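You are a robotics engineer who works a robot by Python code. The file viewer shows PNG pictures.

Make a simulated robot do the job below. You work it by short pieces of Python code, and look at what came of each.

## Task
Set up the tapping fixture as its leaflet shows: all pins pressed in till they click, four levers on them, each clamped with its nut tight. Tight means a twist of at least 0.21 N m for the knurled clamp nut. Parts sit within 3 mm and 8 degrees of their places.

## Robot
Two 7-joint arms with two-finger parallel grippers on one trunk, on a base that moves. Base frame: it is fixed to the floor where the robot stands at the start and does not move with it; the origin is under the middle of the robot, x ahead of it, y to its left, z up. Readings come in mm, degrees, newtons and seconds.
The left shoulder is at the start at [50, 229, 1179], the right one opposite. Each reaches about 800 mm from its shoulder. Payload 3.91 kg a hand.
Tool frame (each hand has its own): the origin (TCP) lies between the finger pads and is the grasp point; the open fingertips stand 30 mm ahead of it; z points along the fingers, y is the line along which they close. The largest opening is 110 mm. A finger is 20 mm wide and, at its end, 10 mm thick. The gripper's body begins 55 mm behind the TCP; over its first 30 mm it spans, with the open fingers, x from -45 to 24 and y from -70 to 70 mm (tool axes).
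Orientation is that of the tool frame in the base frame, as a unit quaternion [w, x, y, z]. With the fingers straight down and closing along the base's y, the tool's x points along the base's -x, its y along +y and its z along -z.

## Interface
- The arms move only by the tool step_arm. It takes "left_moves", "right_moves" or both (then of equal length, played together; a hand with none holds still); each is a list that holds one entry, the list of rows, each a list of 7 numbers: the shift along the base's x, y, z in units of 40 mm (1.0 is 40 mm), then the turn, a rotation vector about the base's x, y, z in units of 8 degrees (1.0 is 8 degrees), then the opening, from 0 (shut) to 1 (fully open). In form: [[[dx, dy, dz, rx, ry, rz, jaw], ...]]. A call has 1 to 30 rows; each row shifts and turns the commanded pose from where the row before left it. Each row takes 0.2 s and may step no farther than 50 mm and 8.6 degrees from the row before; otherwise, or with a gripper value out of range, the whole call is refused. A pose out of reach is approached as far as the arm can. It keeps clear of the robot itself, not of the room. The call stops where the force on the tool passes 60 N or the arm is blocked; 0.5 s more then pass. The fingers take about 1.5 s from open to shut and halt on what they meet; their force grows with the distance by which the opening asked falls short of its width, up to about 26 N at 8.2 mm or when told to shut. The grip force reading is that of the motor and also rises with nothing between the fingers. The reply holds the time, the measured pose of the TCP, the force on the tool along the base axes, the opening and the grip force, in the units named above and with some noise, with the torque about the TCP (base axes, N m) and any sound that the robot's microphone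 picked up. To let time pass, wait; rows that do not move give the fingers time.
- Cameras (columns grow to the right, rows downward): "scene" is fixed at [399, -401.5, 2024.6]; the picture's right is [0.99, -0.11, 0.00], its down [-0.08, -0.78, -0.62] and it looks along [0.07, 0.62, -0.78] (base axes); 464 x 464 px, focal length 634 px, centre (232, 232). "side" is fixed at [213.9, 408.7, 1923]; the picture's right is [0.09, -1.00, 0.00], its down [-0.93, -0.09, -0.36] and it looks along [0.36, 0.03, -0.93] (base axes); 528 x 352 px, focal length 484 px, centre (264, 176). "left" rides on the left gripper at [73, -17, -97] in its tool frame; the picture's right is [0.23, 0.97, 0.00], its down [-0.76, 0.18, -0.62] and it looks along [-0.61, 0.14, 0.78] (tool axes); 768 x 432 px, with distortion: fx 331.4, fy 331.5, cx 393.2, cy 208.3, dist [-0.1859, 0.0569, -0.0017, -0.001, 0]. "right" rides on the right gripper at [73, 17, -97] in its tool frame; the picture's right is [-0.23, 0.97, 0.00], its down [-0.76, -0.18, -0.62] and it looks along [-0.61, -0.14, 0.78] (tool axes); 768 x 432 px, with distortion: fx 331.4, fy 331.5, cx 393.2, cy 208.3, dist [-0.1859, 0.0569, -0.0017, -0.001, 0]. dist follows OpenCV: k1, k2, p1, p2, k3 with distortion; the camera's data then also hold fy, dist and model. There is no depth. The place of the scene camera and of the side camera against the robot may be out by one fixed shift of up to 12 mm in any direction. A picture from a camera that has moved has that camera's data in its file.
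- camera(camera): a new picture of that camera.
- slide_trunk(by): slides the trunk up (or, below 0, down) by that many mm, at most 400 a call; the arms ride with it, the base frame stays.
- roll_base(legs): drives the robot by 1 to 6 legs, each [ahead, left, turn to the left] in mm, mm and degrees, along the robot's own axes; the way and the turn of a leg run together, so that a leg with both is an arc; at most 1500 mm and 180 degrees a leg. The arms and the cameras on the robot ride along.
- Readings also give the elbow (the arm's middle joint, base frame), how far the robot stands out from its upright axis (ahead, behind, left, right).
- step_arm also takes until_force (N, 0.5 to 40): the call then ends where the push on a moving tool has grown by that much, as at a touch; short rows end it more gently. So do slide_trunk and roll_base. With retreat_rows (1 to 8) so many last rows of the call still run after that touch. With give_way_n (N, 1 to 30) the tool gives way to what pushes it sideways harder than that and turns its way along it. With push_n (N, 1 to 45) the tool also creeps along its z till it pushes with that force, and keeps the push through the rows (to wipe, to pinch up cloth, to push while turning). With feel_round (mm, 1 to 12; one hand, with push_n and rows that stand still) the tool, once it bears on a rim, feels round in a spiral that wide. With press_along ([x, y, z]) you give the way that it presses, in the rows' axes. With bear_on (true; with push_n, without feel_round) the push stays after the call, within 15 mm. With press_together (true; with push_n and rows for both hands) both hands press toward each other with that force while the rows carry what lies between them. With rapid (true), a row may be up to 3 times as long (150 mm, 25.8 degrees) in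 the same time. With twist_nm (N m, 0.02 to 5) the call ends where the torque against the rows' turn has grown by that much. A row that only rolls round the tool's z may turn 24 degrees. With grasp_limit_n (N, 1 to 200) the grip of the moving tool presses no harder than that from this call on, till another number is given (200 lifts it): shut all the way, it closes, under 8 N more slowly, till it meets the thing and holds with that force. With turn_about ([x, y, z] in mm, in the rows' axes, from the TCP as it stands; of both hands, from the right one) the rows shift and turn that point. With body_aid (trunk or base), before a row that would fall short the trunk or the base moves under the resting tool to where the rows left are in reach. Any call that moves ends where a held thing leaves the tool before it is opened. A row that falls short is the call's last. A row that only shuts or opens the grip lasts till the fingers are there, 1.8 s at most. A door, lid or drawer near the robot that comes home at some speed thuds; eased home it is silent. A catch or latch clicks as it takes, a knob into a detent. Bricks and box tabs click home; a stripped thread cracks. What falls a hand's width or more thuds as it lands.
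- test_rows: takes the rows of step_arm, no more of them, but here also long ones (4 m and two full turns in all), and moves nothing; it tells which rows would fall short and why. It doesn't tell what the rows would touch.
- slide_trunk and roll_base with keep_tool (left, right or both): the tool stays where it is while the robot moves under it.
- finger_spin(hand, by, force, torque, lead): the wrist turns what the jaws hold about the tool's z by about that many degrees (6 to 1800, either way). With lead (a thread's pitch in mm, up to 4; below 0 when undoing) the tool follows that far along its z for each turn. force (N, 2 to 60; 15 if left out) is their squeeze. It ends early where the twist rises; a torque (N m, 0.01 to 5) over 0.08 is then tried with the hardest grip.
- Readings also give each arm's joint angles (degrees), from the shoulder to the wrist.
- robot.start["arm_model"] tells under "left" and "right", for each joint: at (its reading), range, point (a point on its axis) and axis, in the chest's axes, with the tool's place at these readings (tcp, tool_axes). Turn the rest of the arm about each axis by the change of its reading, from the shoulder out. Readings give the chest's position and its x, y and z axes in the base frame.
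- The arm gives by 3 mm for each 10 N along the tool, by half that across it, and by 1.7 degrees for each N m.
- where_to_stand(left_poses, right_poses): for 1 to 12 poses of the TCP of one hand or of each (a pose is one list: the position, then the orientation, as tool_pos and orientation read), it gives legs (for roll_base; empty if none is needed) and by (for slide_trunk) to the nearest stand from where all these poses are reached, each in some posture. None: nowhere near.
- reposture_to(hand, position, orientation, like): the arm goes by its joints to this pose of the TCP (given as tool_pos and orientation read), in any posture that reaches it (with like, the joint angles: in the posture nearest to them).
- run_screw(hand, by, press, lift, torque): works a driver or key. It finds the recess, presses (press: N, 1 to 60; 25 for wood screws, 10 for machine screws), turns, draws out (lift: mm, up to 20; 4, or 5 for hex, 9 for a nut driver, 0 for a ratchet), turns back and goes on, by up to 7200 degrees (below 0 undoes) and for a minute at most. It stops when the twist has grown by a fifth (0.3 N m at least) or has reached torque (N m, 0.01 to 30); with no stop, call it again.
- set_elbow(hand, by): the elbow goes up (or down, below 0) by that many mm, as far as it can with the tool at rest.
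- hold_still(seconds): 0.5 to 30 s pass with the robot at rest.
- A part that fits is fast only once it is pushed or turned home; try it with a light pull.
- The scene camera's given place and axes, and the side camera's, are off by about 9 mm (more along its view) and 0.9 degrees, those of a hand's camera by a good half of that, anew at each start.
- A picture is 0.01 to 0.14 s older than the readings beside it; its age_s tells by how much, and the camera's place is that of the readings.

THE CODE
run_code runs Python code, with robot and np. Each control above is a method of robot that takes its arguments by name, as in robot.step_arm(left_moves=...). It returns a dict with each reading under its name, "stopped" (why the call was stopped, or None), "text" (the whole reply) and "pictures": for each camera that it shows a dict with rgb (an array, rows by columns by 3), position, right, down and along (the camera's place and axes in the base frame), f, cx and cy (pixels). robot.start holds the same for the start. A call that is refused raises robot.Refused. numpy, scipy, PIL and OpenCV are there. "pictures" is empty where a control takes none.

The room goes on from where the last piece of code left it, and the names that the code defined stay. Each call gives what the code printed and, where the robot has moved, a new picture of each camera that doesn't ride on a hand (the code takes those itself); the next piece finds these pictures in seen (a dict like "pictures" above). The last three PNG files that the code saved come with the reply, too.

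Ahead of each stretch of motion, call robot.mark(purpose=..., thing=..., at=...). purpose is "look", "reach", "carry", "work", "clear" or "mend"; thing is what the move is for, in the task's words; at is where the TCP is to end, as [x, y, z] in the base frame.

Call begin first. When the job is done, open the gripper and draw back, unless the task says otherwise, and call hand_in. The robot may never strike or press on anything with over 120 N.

Request:
begin()

```text
The code runs in /workdir/runs/start0.
time: 0.0
left_tool_pos: [356.7, 404.6, 1164.3]
left_orientation: [0.0, 0.0, 1.0, 0.0]
left_contact_force: [-0.1, -0.4, 0.3]
left_torque: [0.01, -0.04, -0.02]
left_finger_gap: 110.1
left_grasp_force: 0.1
left_joint angles: [-2.5, 116.2, 16.9, 107.2, 119.2, -94.4, 22.8]
left_elbow: [74.4, 506.0, 1323.5]
right_tool_pos: [287.1, 22.9, 1211.3]
right_orientation: [0.0, 0.0, 1.0, 0.001]
right_contact_force: [0.7, -0.5, 0.3]
right_torque: [-0.02, -0.02, 0.01]
right_finger_gap: 110.0
right_grasp_force: 0.0
right_joint angles: [105.5, 5.7, -61.7, 103.0, -66.2, 114.1, -73.6]
right_elbow: [344.3, -241.7, 1269.7]
trunk travel left (down, up): [-399.0, 104.0]
robot x, y, heading: [0.2, -0.5, -0.2]
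stands out: [410.0, 295.0, 575.0, 305.0]
chest position: [0.4, 0.7, 1179.4]
chest axes: [[1.0, 0.0, 0.0], [0.0, 1.0, 0.0], [0.0, 0.0, 1.0]]
at 0 s; pictures: scene, side
```

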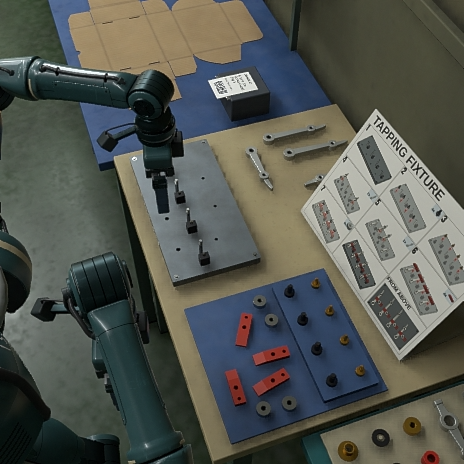

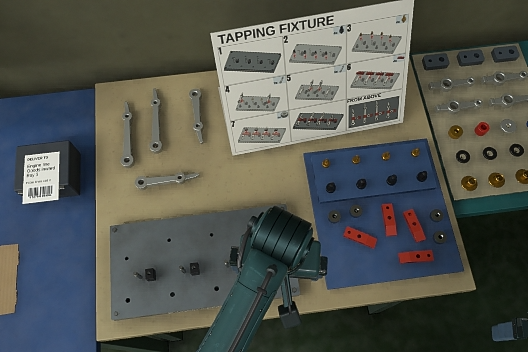

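```python
import cv2
from PIL import Image
print(robot.start.keys())
print(robot.start['arm_model'])
P={}
for c in ['scene','side','left','right']:
    r=robot.camera(camera=c)
    P[c]=r['pictures'][c]
    print({k:v for k,v in P[c].items() if k!='rgb'})
    Image.fromarray(P[c]['rgb']).save(f'{c}0.png')
def crop(p,box,s,name):
    im=Image.fromarray(p['rgb'] if isinstance(p,dict) else p).crop(box)
    im=im.resize((int(im.width*s),int(im.height*s)),Image.BICUBIC); im.save(name)
crop(P['side'],(200,0,430,165),6,'a.png')
crop(P['left'],(0,0,768,432),2,'b.png')
crop(P['right'],(0,0,768,432),2,'c.png')
```

```text
dict_keys(['stopped', 'text', 'time', 'left_tool_pos', 'left_orientation', 'left_contact_force', 'left_torque', 'left_finger_gap', 'left_grasp_force', 'left_joint angles', 'left_elbow', 'right_tool_pos', 'right_orientation', 'right_contact_force', 'right_torque', 'right_finger_gap', 'right_grasp_force', 'right_joint angles', 'right_elbow', 'trunk travel left (down, up)', 'robot x, y, heading', 'stands out', 'chest position', 'chest axes', 'pictures', 'arm_model'])
{'left': {'at': [-2.54, 116.23, 16.86, 107.15, 119.18, -94.45, 22.85], 'range': [[-66.0, 170.0], [-23.0, 147.0], [-147.0, 147.0], [2.0, 144.0], [-164.0, 164.0], [-115.0, 115.0], [-172.0, 172.0]], 'point': [[50.0, 164.6, 0.0], [50.0, 229.0, 0.0], [51.8, 312.4, 41.1], [75.4, 504.5, 141.2], [169.7, 483.7, 158.4], [357.1, 404.8, 174.3], [357.1, 404.8, 119.3]], 'axis': [[0.0, -1.0, 0.0], [0.999, 0.0, -0.0442], [-0.0196, -0.897, -0.4416], [0.2518, 0.423, -0.8704], [-0.9188, 0.3871, -0.0776], [-0.3882, -0.9216, -0.0001], [-0.0001, 0.0, 1.0]], 'slides': [False, False, False, False, False, False, False], 'tcp': [357.2, 404.8, -15.7], 'tool_axes': [[-1.0, -0.0001, -0.0001], [-0.0001, 1.0, 0.0], [0.0001, 0.0, -1.0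]]}, 'right': {'at': [105.51, 5.7, -61.66, 103.04, -66.24, 114.1, -73.58], 'range': [[-66.0, 170.0], [-23.0, 147.0], [-147.0, 147.0], [2.0, 144.0], [-164.0, 164.0], [-115.0, 115.0], [-172.0, 172.0]], 'point': [[50.0, -164.6, 0.0], [50.0, -229.0, 0.0], [139.2, -238.2, 24.7], [346.4, -242.3, 92.1], [340.1, -156.2, 138.7], [287.5, 22.4, 222.0], [287.5, 22.4, 167.0]], 'axis': [[0.0, -1.0, 0.0], [0.2674, 0.0, -0.9636], [0.9588, -0.0994, 0.2661], [-0.2808, -0.4723, 0.8355], [-0.2579, 0.8756, 0.4084], [-0.9593, -0.2825, 0.0], [0.0, 0.0001, -1.0]], 'slides': [False, False, False, False, False, False, False], 'tcp': [287.5, 22.4, 32.0], 'tool_axes': [[-1.0, 0.0001, 0.0], [0.0001, 1.0, 0.0001], [0.0, 0.0001, -1.0]]}}
{'position': array([ 399. , -401.5, 2024.6]), 'right': array([ 0.9941, -0.1082,  0.    ]), 'down': array([-0.0847, -0.7785, -0.6219]), 'along': array([ 0.0673,  0.6182, -0.7831]), 'f': 633.8, 'cx': 232.0, 'cy': 232.0, 'age_s': 0.105}
{'position': array([ 213.9,  408.7, 1923. ]), 'right': array([ 0.0938, -0.9956,  0.    ]), 'down': array([-0.927 , -0.0874, -0.3647]), 'along': array([ 0.3631,  0.0342, -0.9311]), 'f': 483.6, 'cx': 264.0, 'cy': 176.0, 'age_s': 0.091}
{'position': array([ 284.7,  385.6, 1260.9]), 'right': array([-2.271e-01,  9.738e-01, -5.000e-04]), 'down': array([0.7625, 0.1782, 0.6219]), 'along': array([ 0.6058,  0.1409, -0.7831]), 'f': 331.4, 'cx': 393.2, 'cy': 208.3, 'fy': 331.5, 'dist': array([-0.1859,  0.0569, -0.0017, -0.001 ,  0.    ]), 'model': 'radial', 'age_s': 0.042}
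{'position': array([ 215. ,   39.7, 1308.1]), 'right': array([0.228 , 0.9737, 0.0018]), 'down': array([ 0.7615, -0.1795,  0.6229]), 'along': array([ 0.6068, -0.1405, -0.7824]), 'f': 331.4, 'cx': 393.2, 'cy': 208.3, 'fy': 331.5, 'dist': array([-0.1859,  0.0569, -0.0017, -0.001 ,  0.    ]), 'model': 'radial', 'age_s': 0.035}
at 0 s; pictures: a.png, b.png, c.png
```

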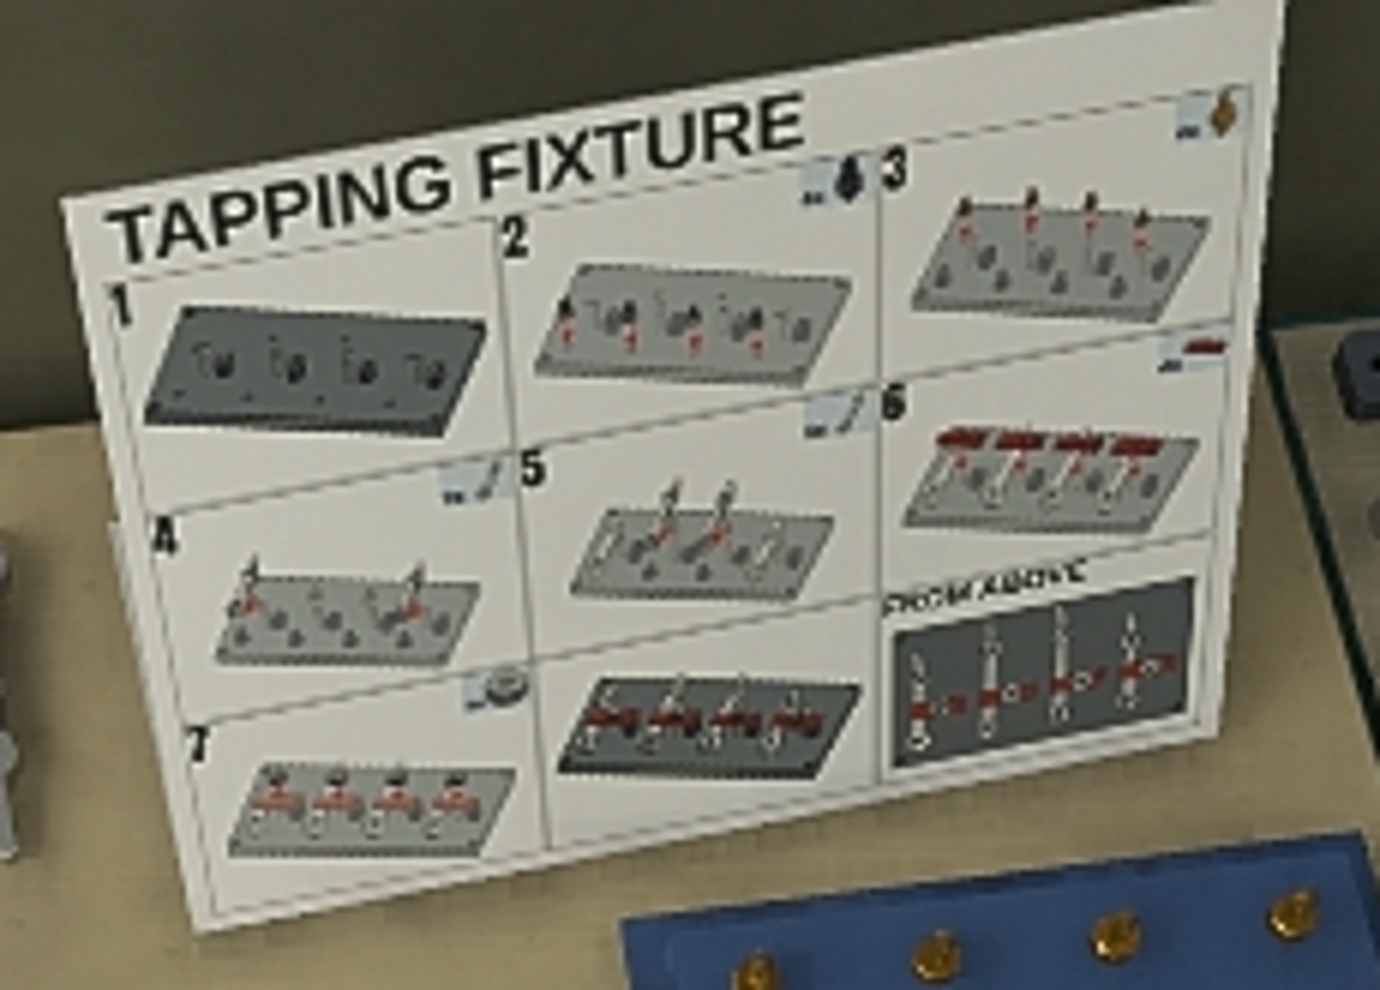

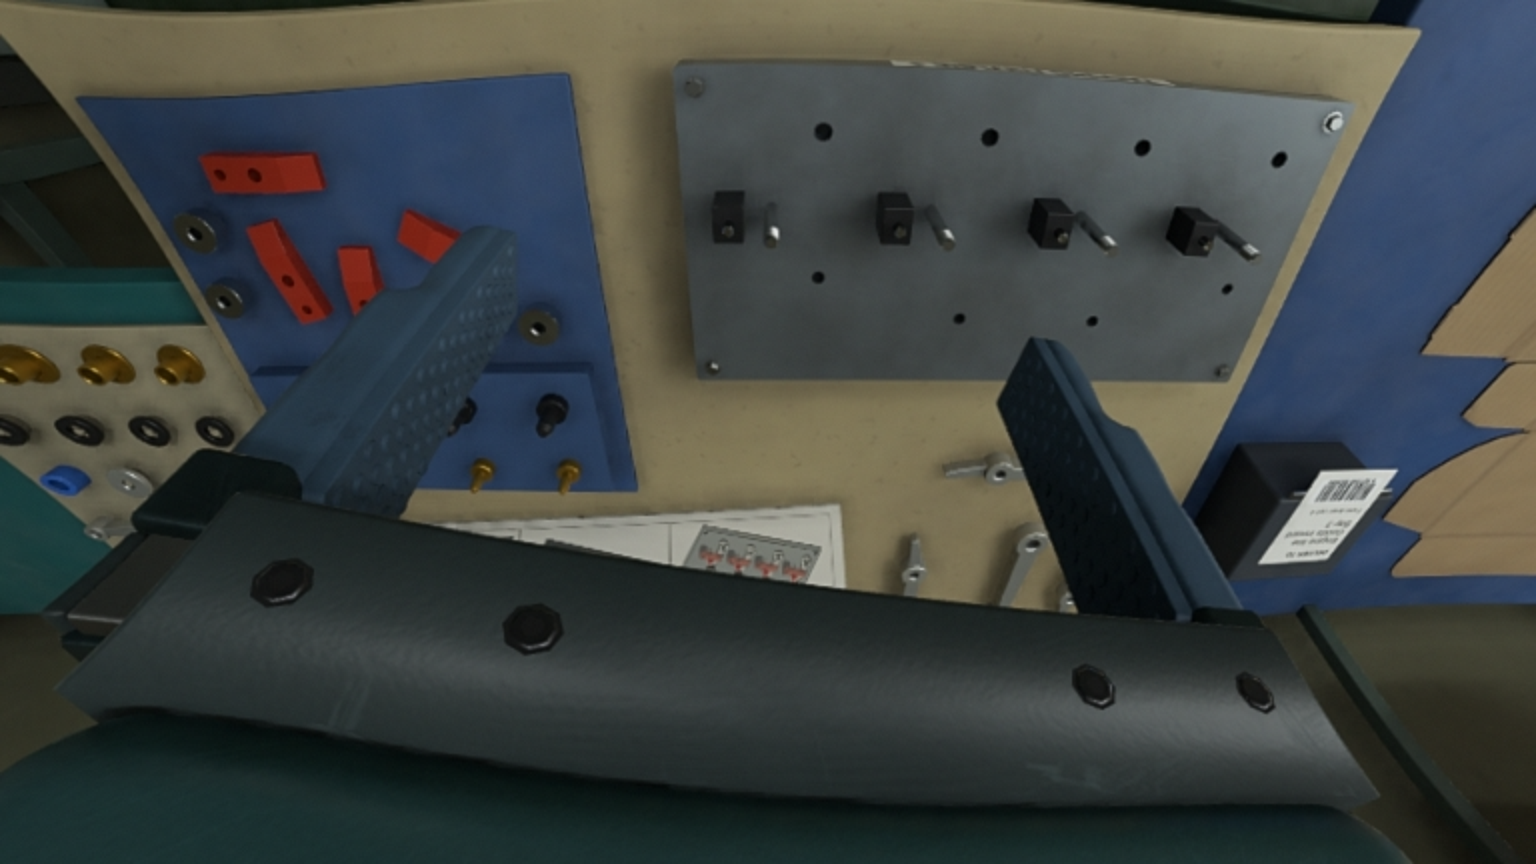

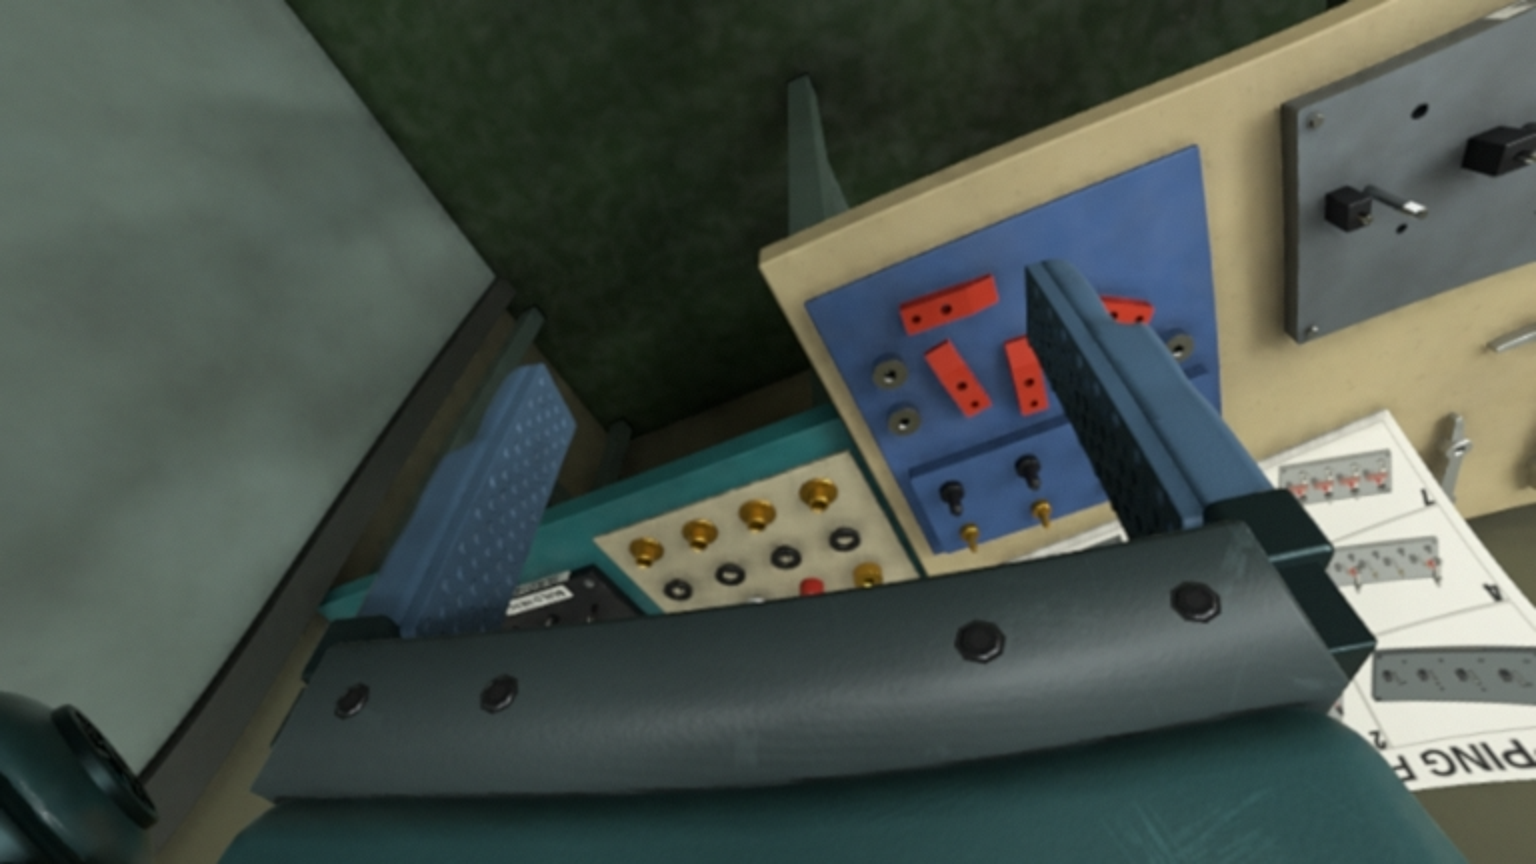

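```python
def avg(c,n=6):
    ims=[]
    for i in range(n):
        p=robot.camera(camera=c)['pictures'][c]; ims.append(p['rgb'].astype(float))
    p=dict(p); p['rgb']=np.clip(np.mean(ims,0)+.5,0,255).astype(np.uint8)
    return p
for c in ['scene','side','left','right']:
    P[c]=avg(c,8)
P0=dict(P)
crop(P['scene'],(290,100,464,370),5,'a.png')
crop(P['side'],(90,70,330,330),5,'b.png')
crop(P['side'],(295,130,475,300),7,'c.png')
```

```text
at 0 s; pictures: a.png, b.png, c.png
```

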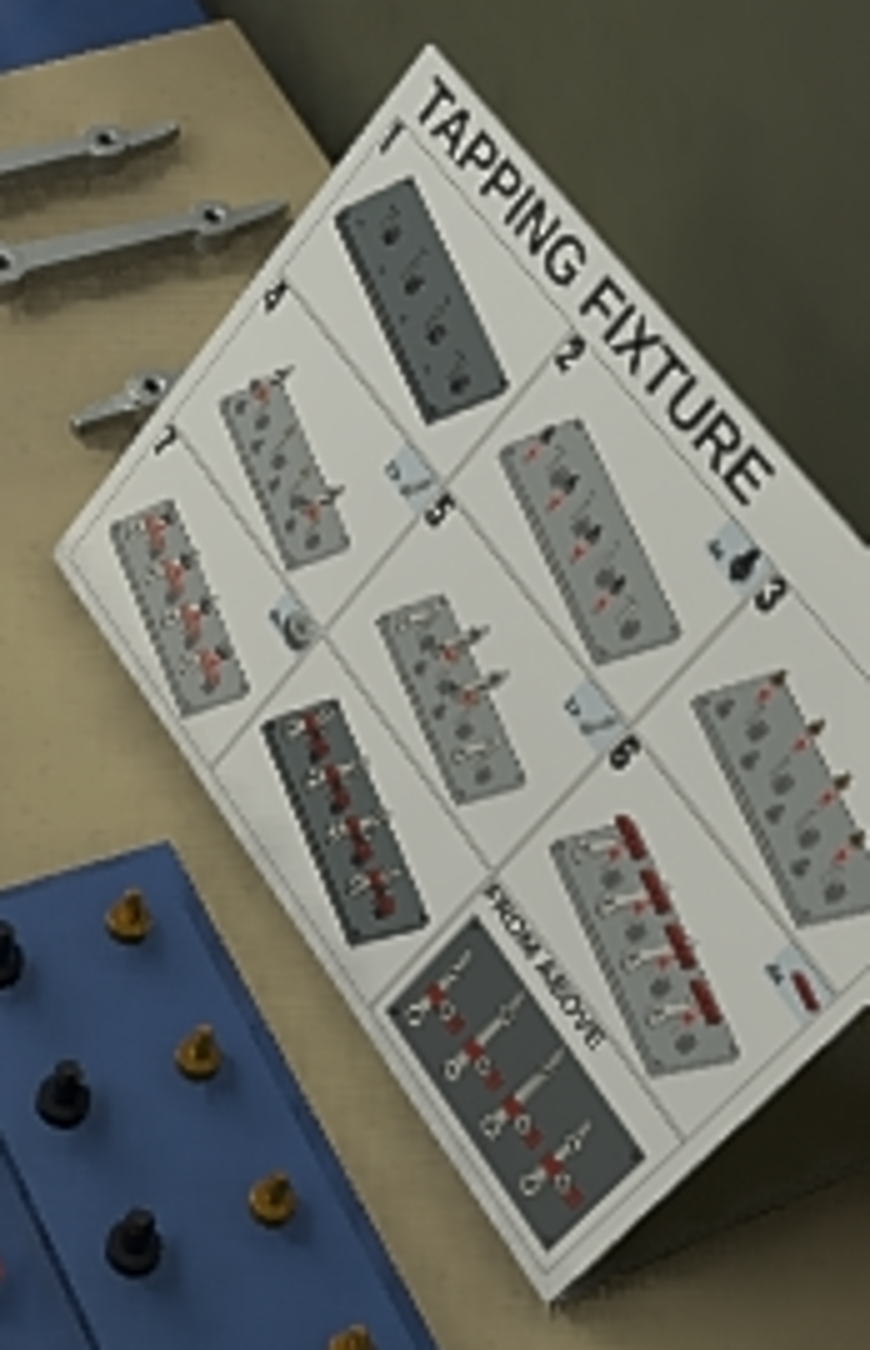

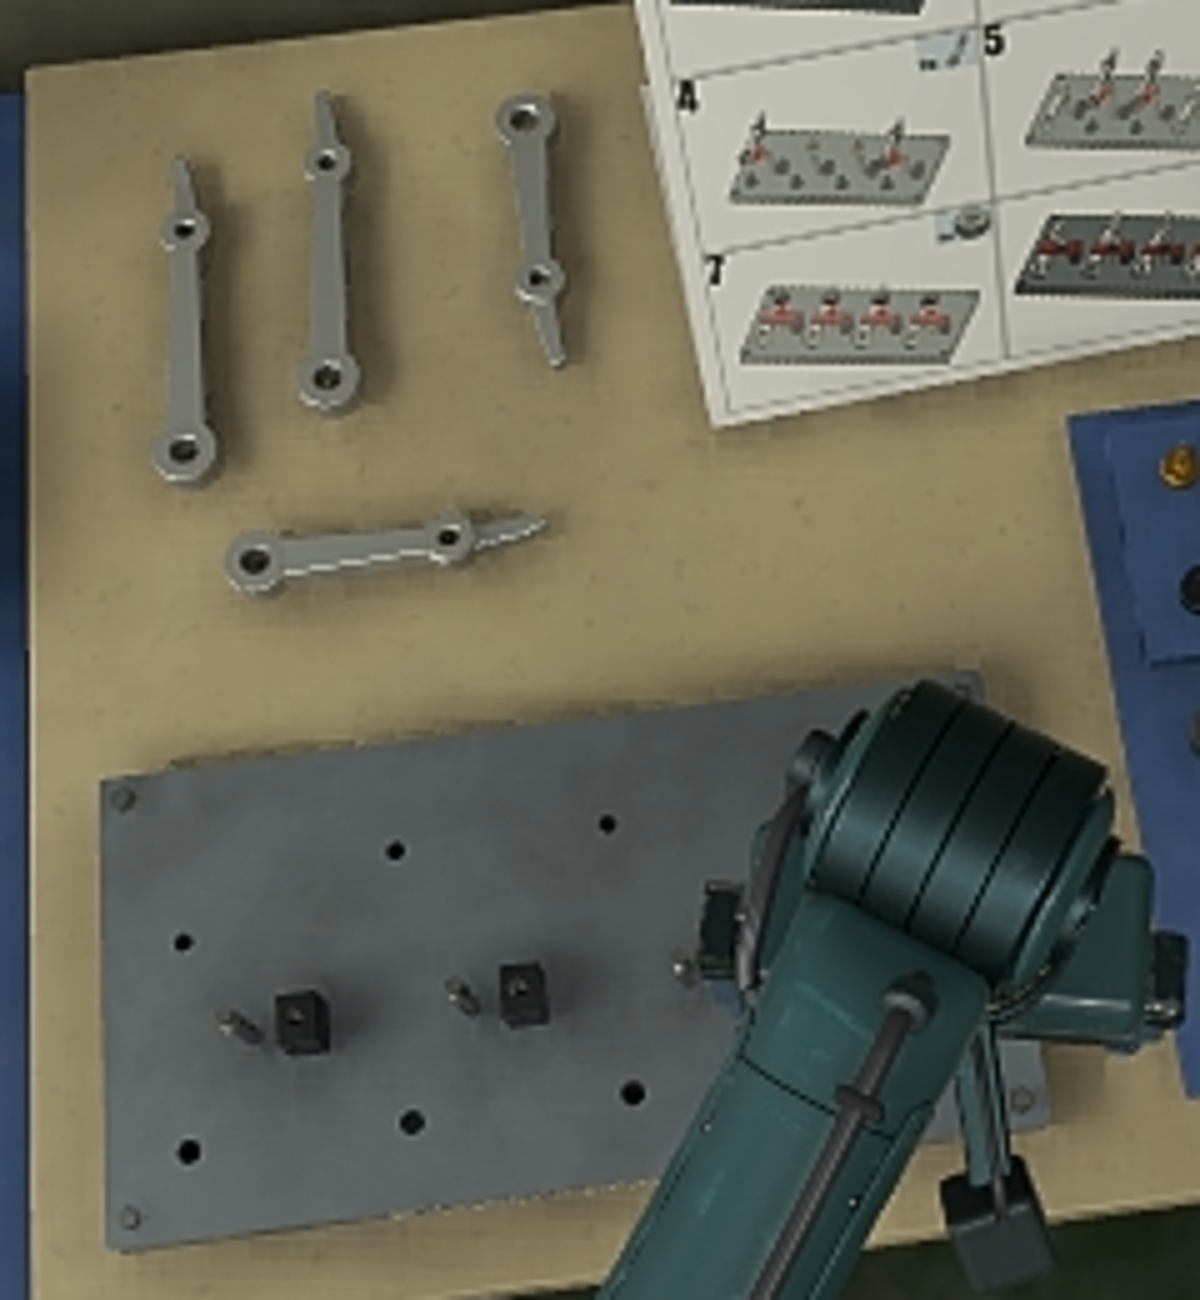

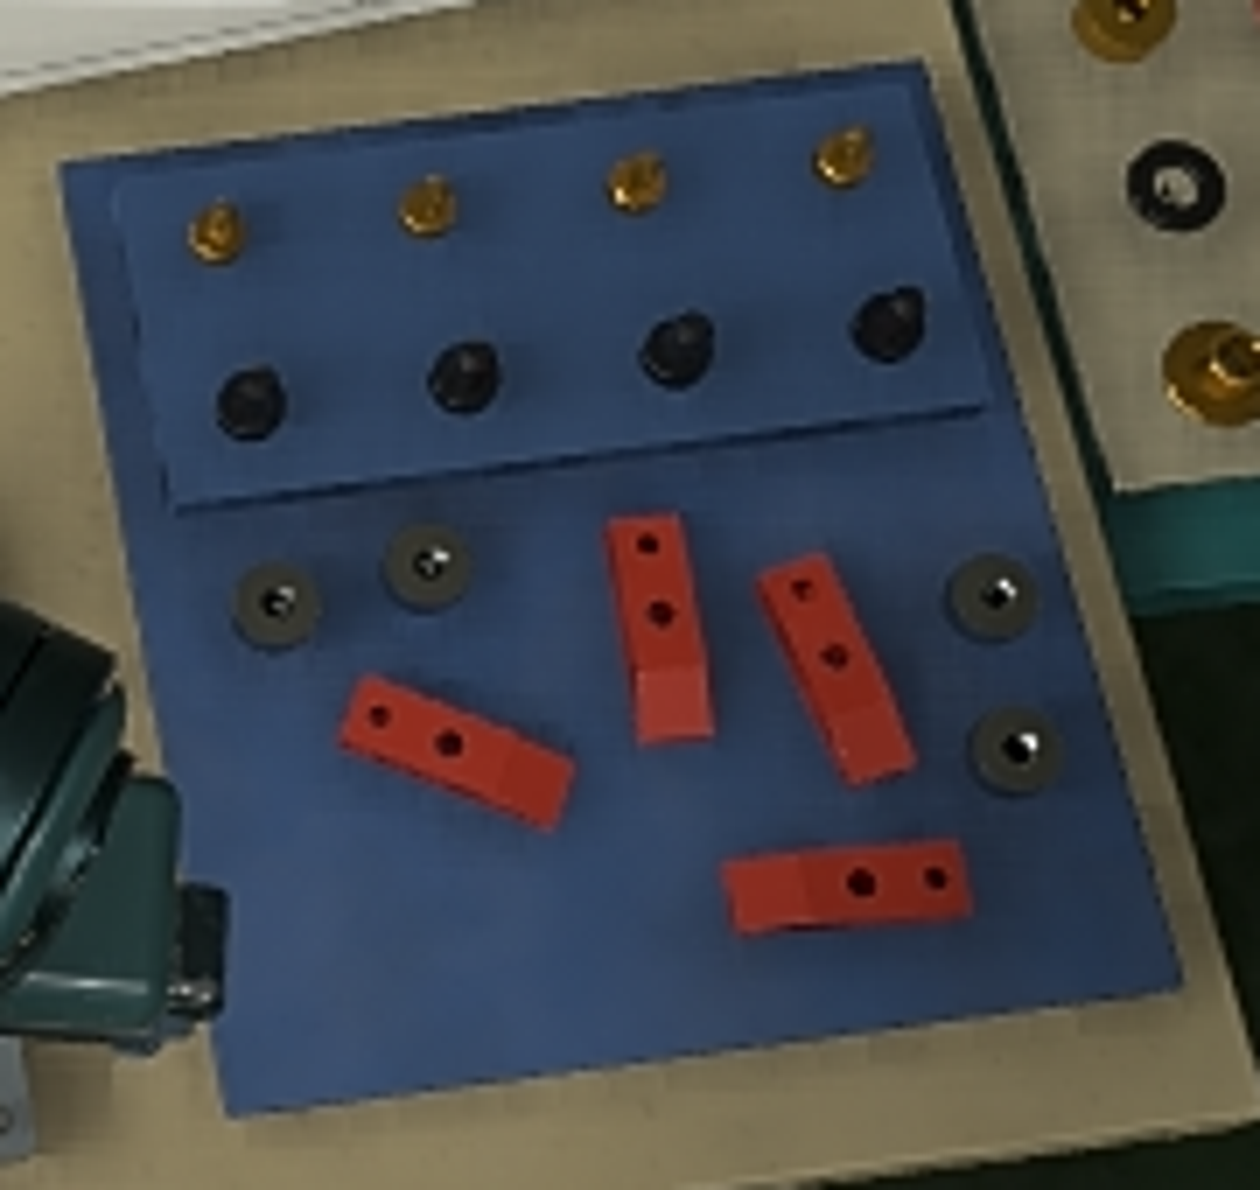

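```python
from PIL import ImageDraw
from scipy.spatial.transform import Rotation as Rot
from scipy.optimize import least_squares
np.set_printoptions(precision=2,suppress=True,linewidth=150)
def gcrop(p,box,s,name,step=10,pts=None,gain=1.0,gamma=1.0):
    a=p['rgb'] if isinstance(p,dict) else p
    if gain!=1 or gamma!=1: a=(np.clip((a/255.)**gamma*gain,0,1)*255).astype(np.uint8)
    im=Image.fromarray(a).crop(box)
    im=im.resize((int(im.width*s),int(im.height*s)),Image.BICUBIC)
    d=ImageDraw.Draw(im)
    for x in range((box[0]//step+1)*step,box[2],step):
        X=(x-box[0]+.5)*s; d.line([(X,0),(X,8)],fill=(255,255,0)); d.text((X-8,9),str(x),fill=(255,255,0))
    for y in range((box[1]//step+1)*step,box[3],step):
        Y=(y-box[1]+.5)*s; d.line([(0,Y),(8,Y)],fill=(255,255,0)); d.text((10,Y-5),str(y),fill=(255,255,0))
    if pts is not None:
        for (x,y) in pts:
            X=(x-box[0]+.5)*s;Y=(y-box[1]+.5)*s
            d.ellipse([X-1.5,Y-1.5,X+1.5,Y+1.5],fill=(0,255,0))
    if name: im.save(name)
    return im
gcrop(P['left'],(325,15,700,205),4,'a.png',20)
gcrop(P['left'],(70,60,330,260),5,'b.png',20)
gcrop(P['scene'],(120,110,400,450),4,'c.png',20)
```

```text
at 0 s; pictures: a.png, b.png, c.png
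```

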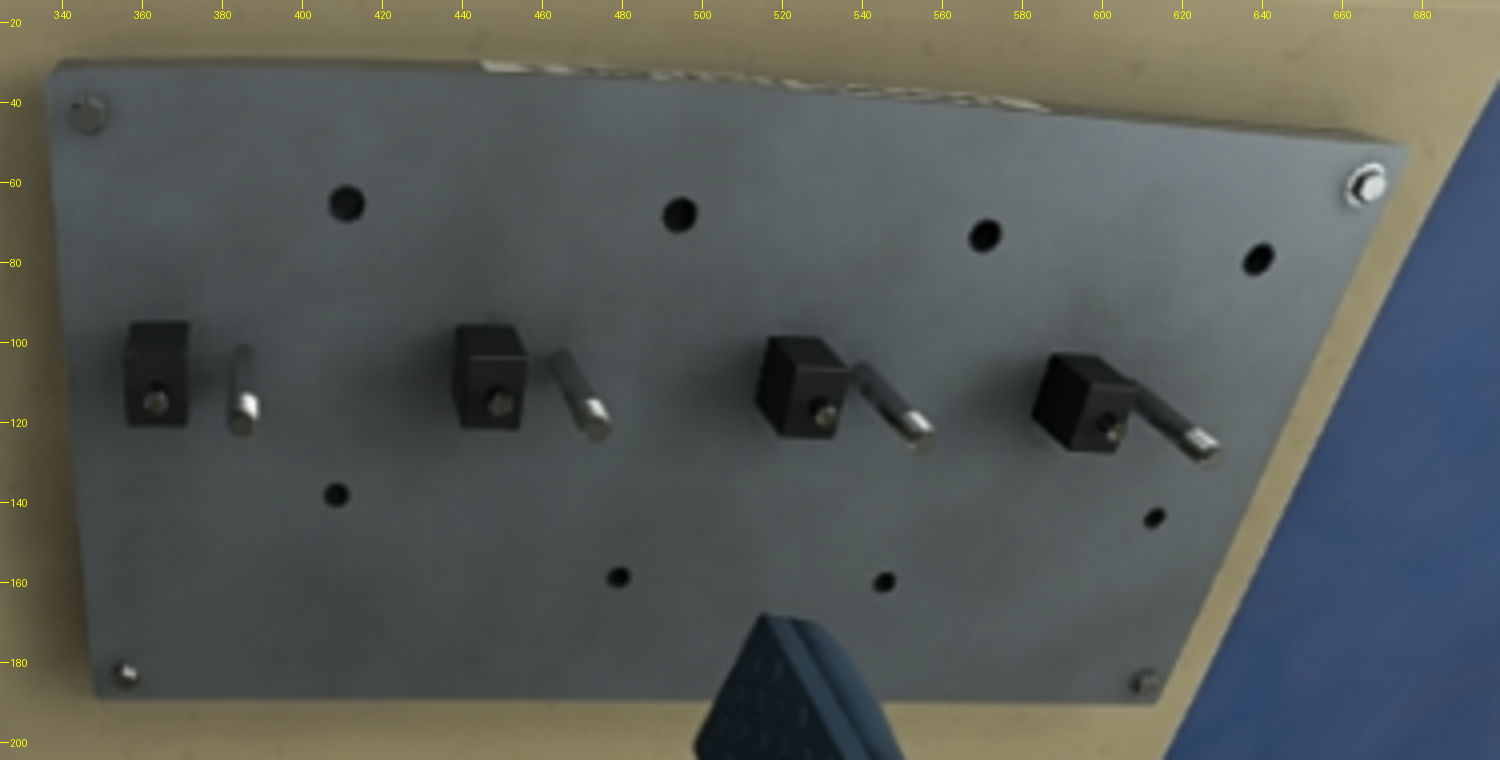

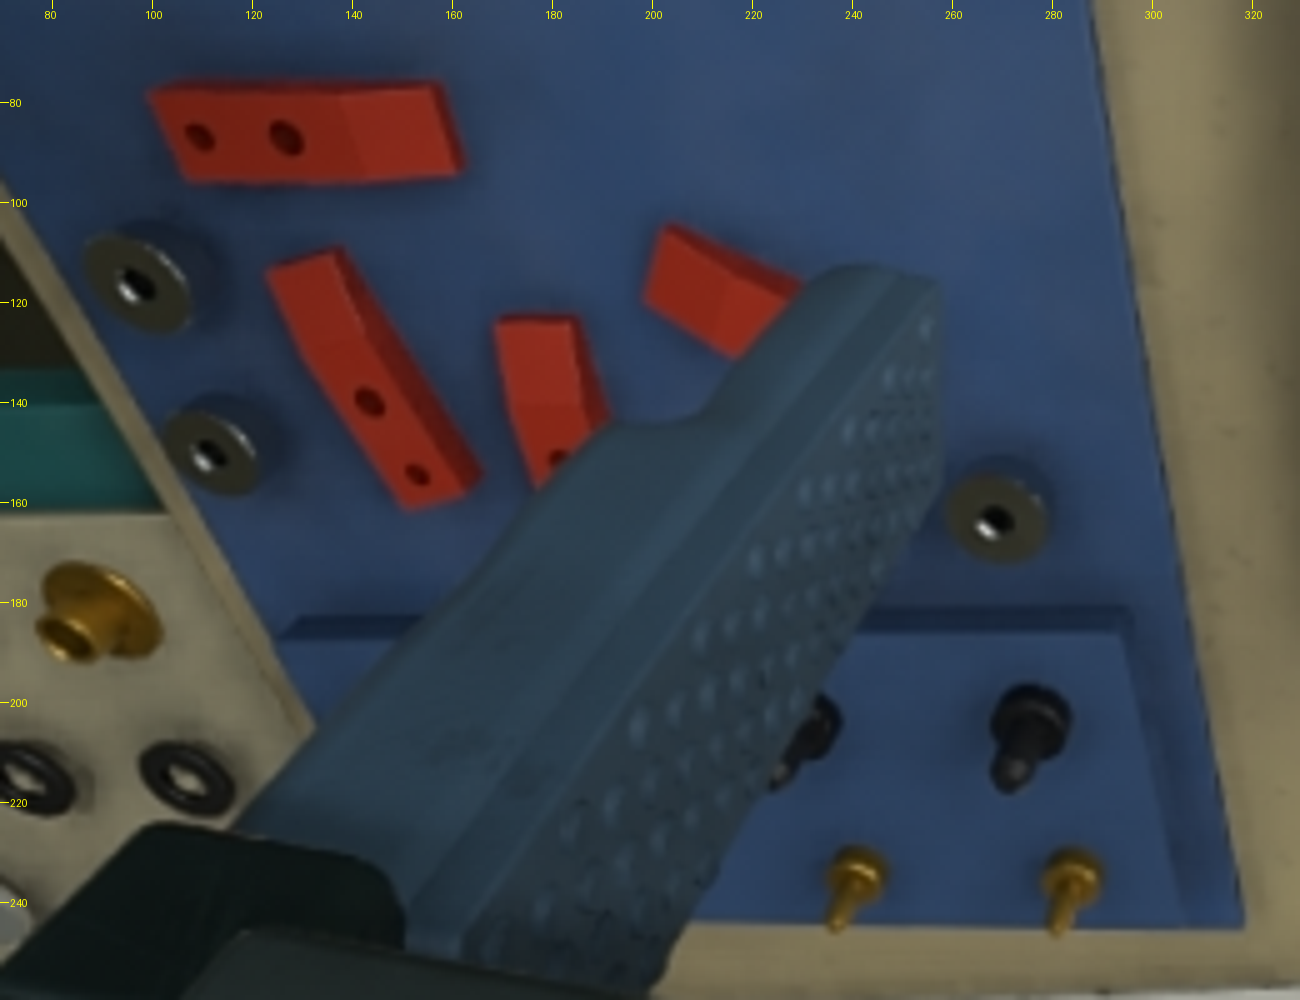

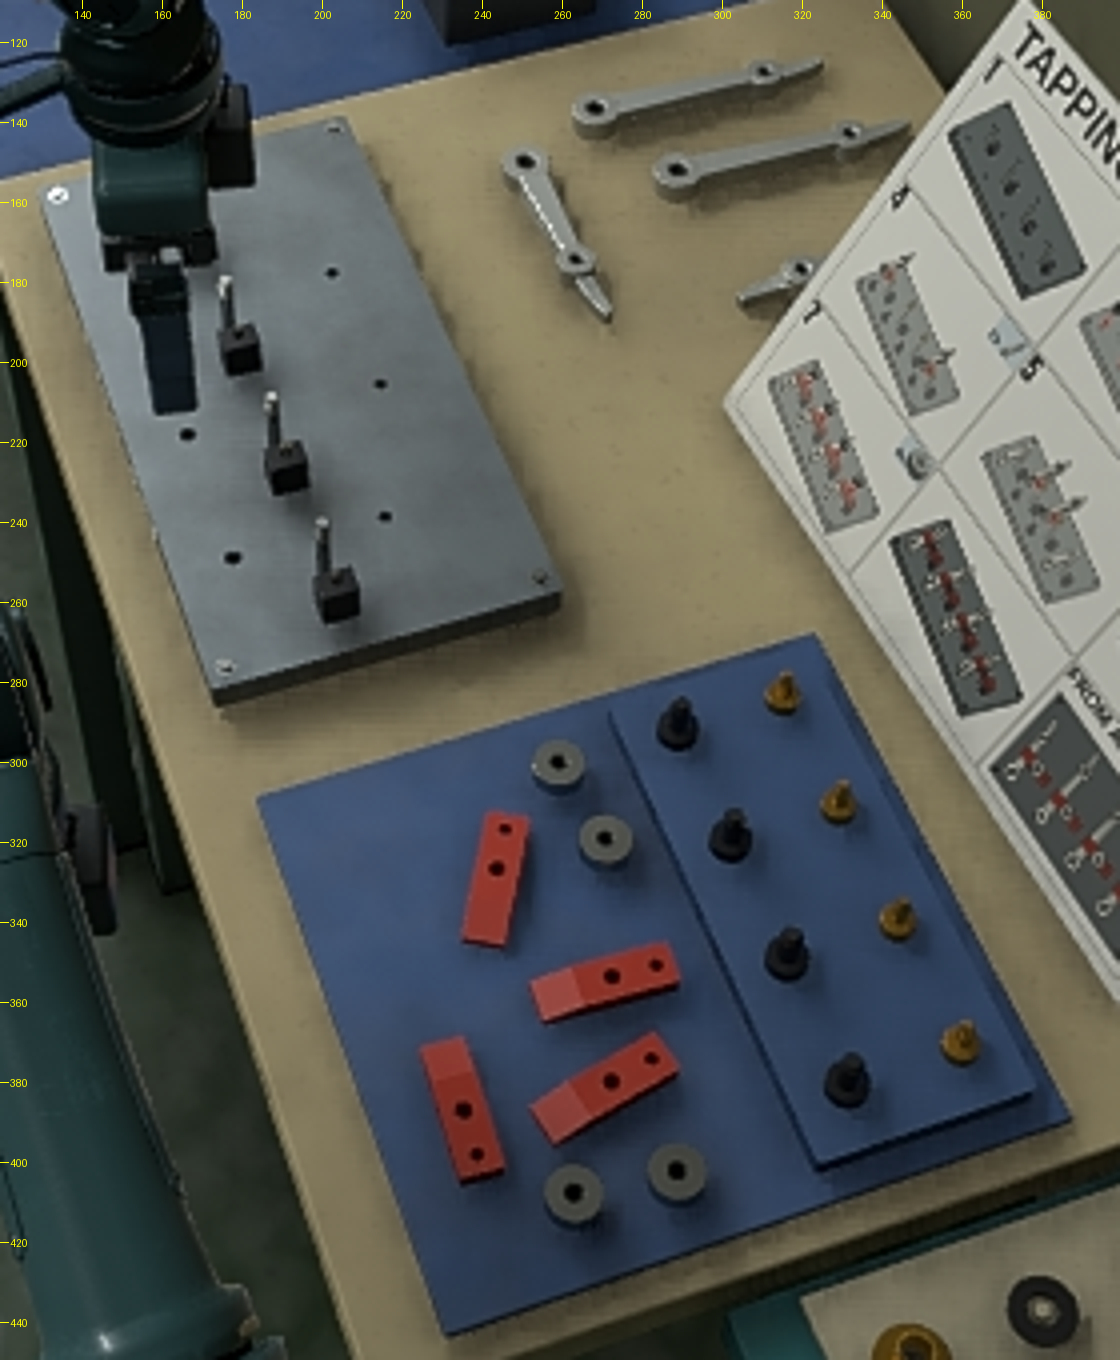

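```python
def blob(p,x,y,r=4,ch=None,dark=True):
    a=(p['rgb'] if isinstance(p,dict) else p).astype(float)
    g=a.mean(2) if ch is None else a[:,:,ch]
    if not dark: g=255-g
    for it in range(4):
        R=int(np.ceil(r+2)); x0,y0=int(round(x)),int(round(y))
        yy,xx=np.mgrid[y0-R:y0+R+1,x0-R:x0+R+1]
        w=g[yy,xx]; d=np.hypot(xx-x,yy-y)
        bg=np.median(w[(d>r-.5)&(d<r+1)]); lo=np.percentile(w[d<r],8)
        W=np.clip((bg-w)/(bg-lo+1e-6),0,1); W=np.clip((W-.25)/.5,0,1)*(d<r)
        x,y=(W*xx).sum()/W.sum(),(W*yy).sum()/W.sum()
    return (x,y)
gcrop(P['right'],(420,0,768,300),4,'a.png',20)
gcrop(P['left'],(430,215,560,320),8,'b.png',10)
gcrop(P['side'],(95,70,475,330),4,'c.png',20)
```

```text
at 0 s; pictures: a.png, b.png, c.png
```

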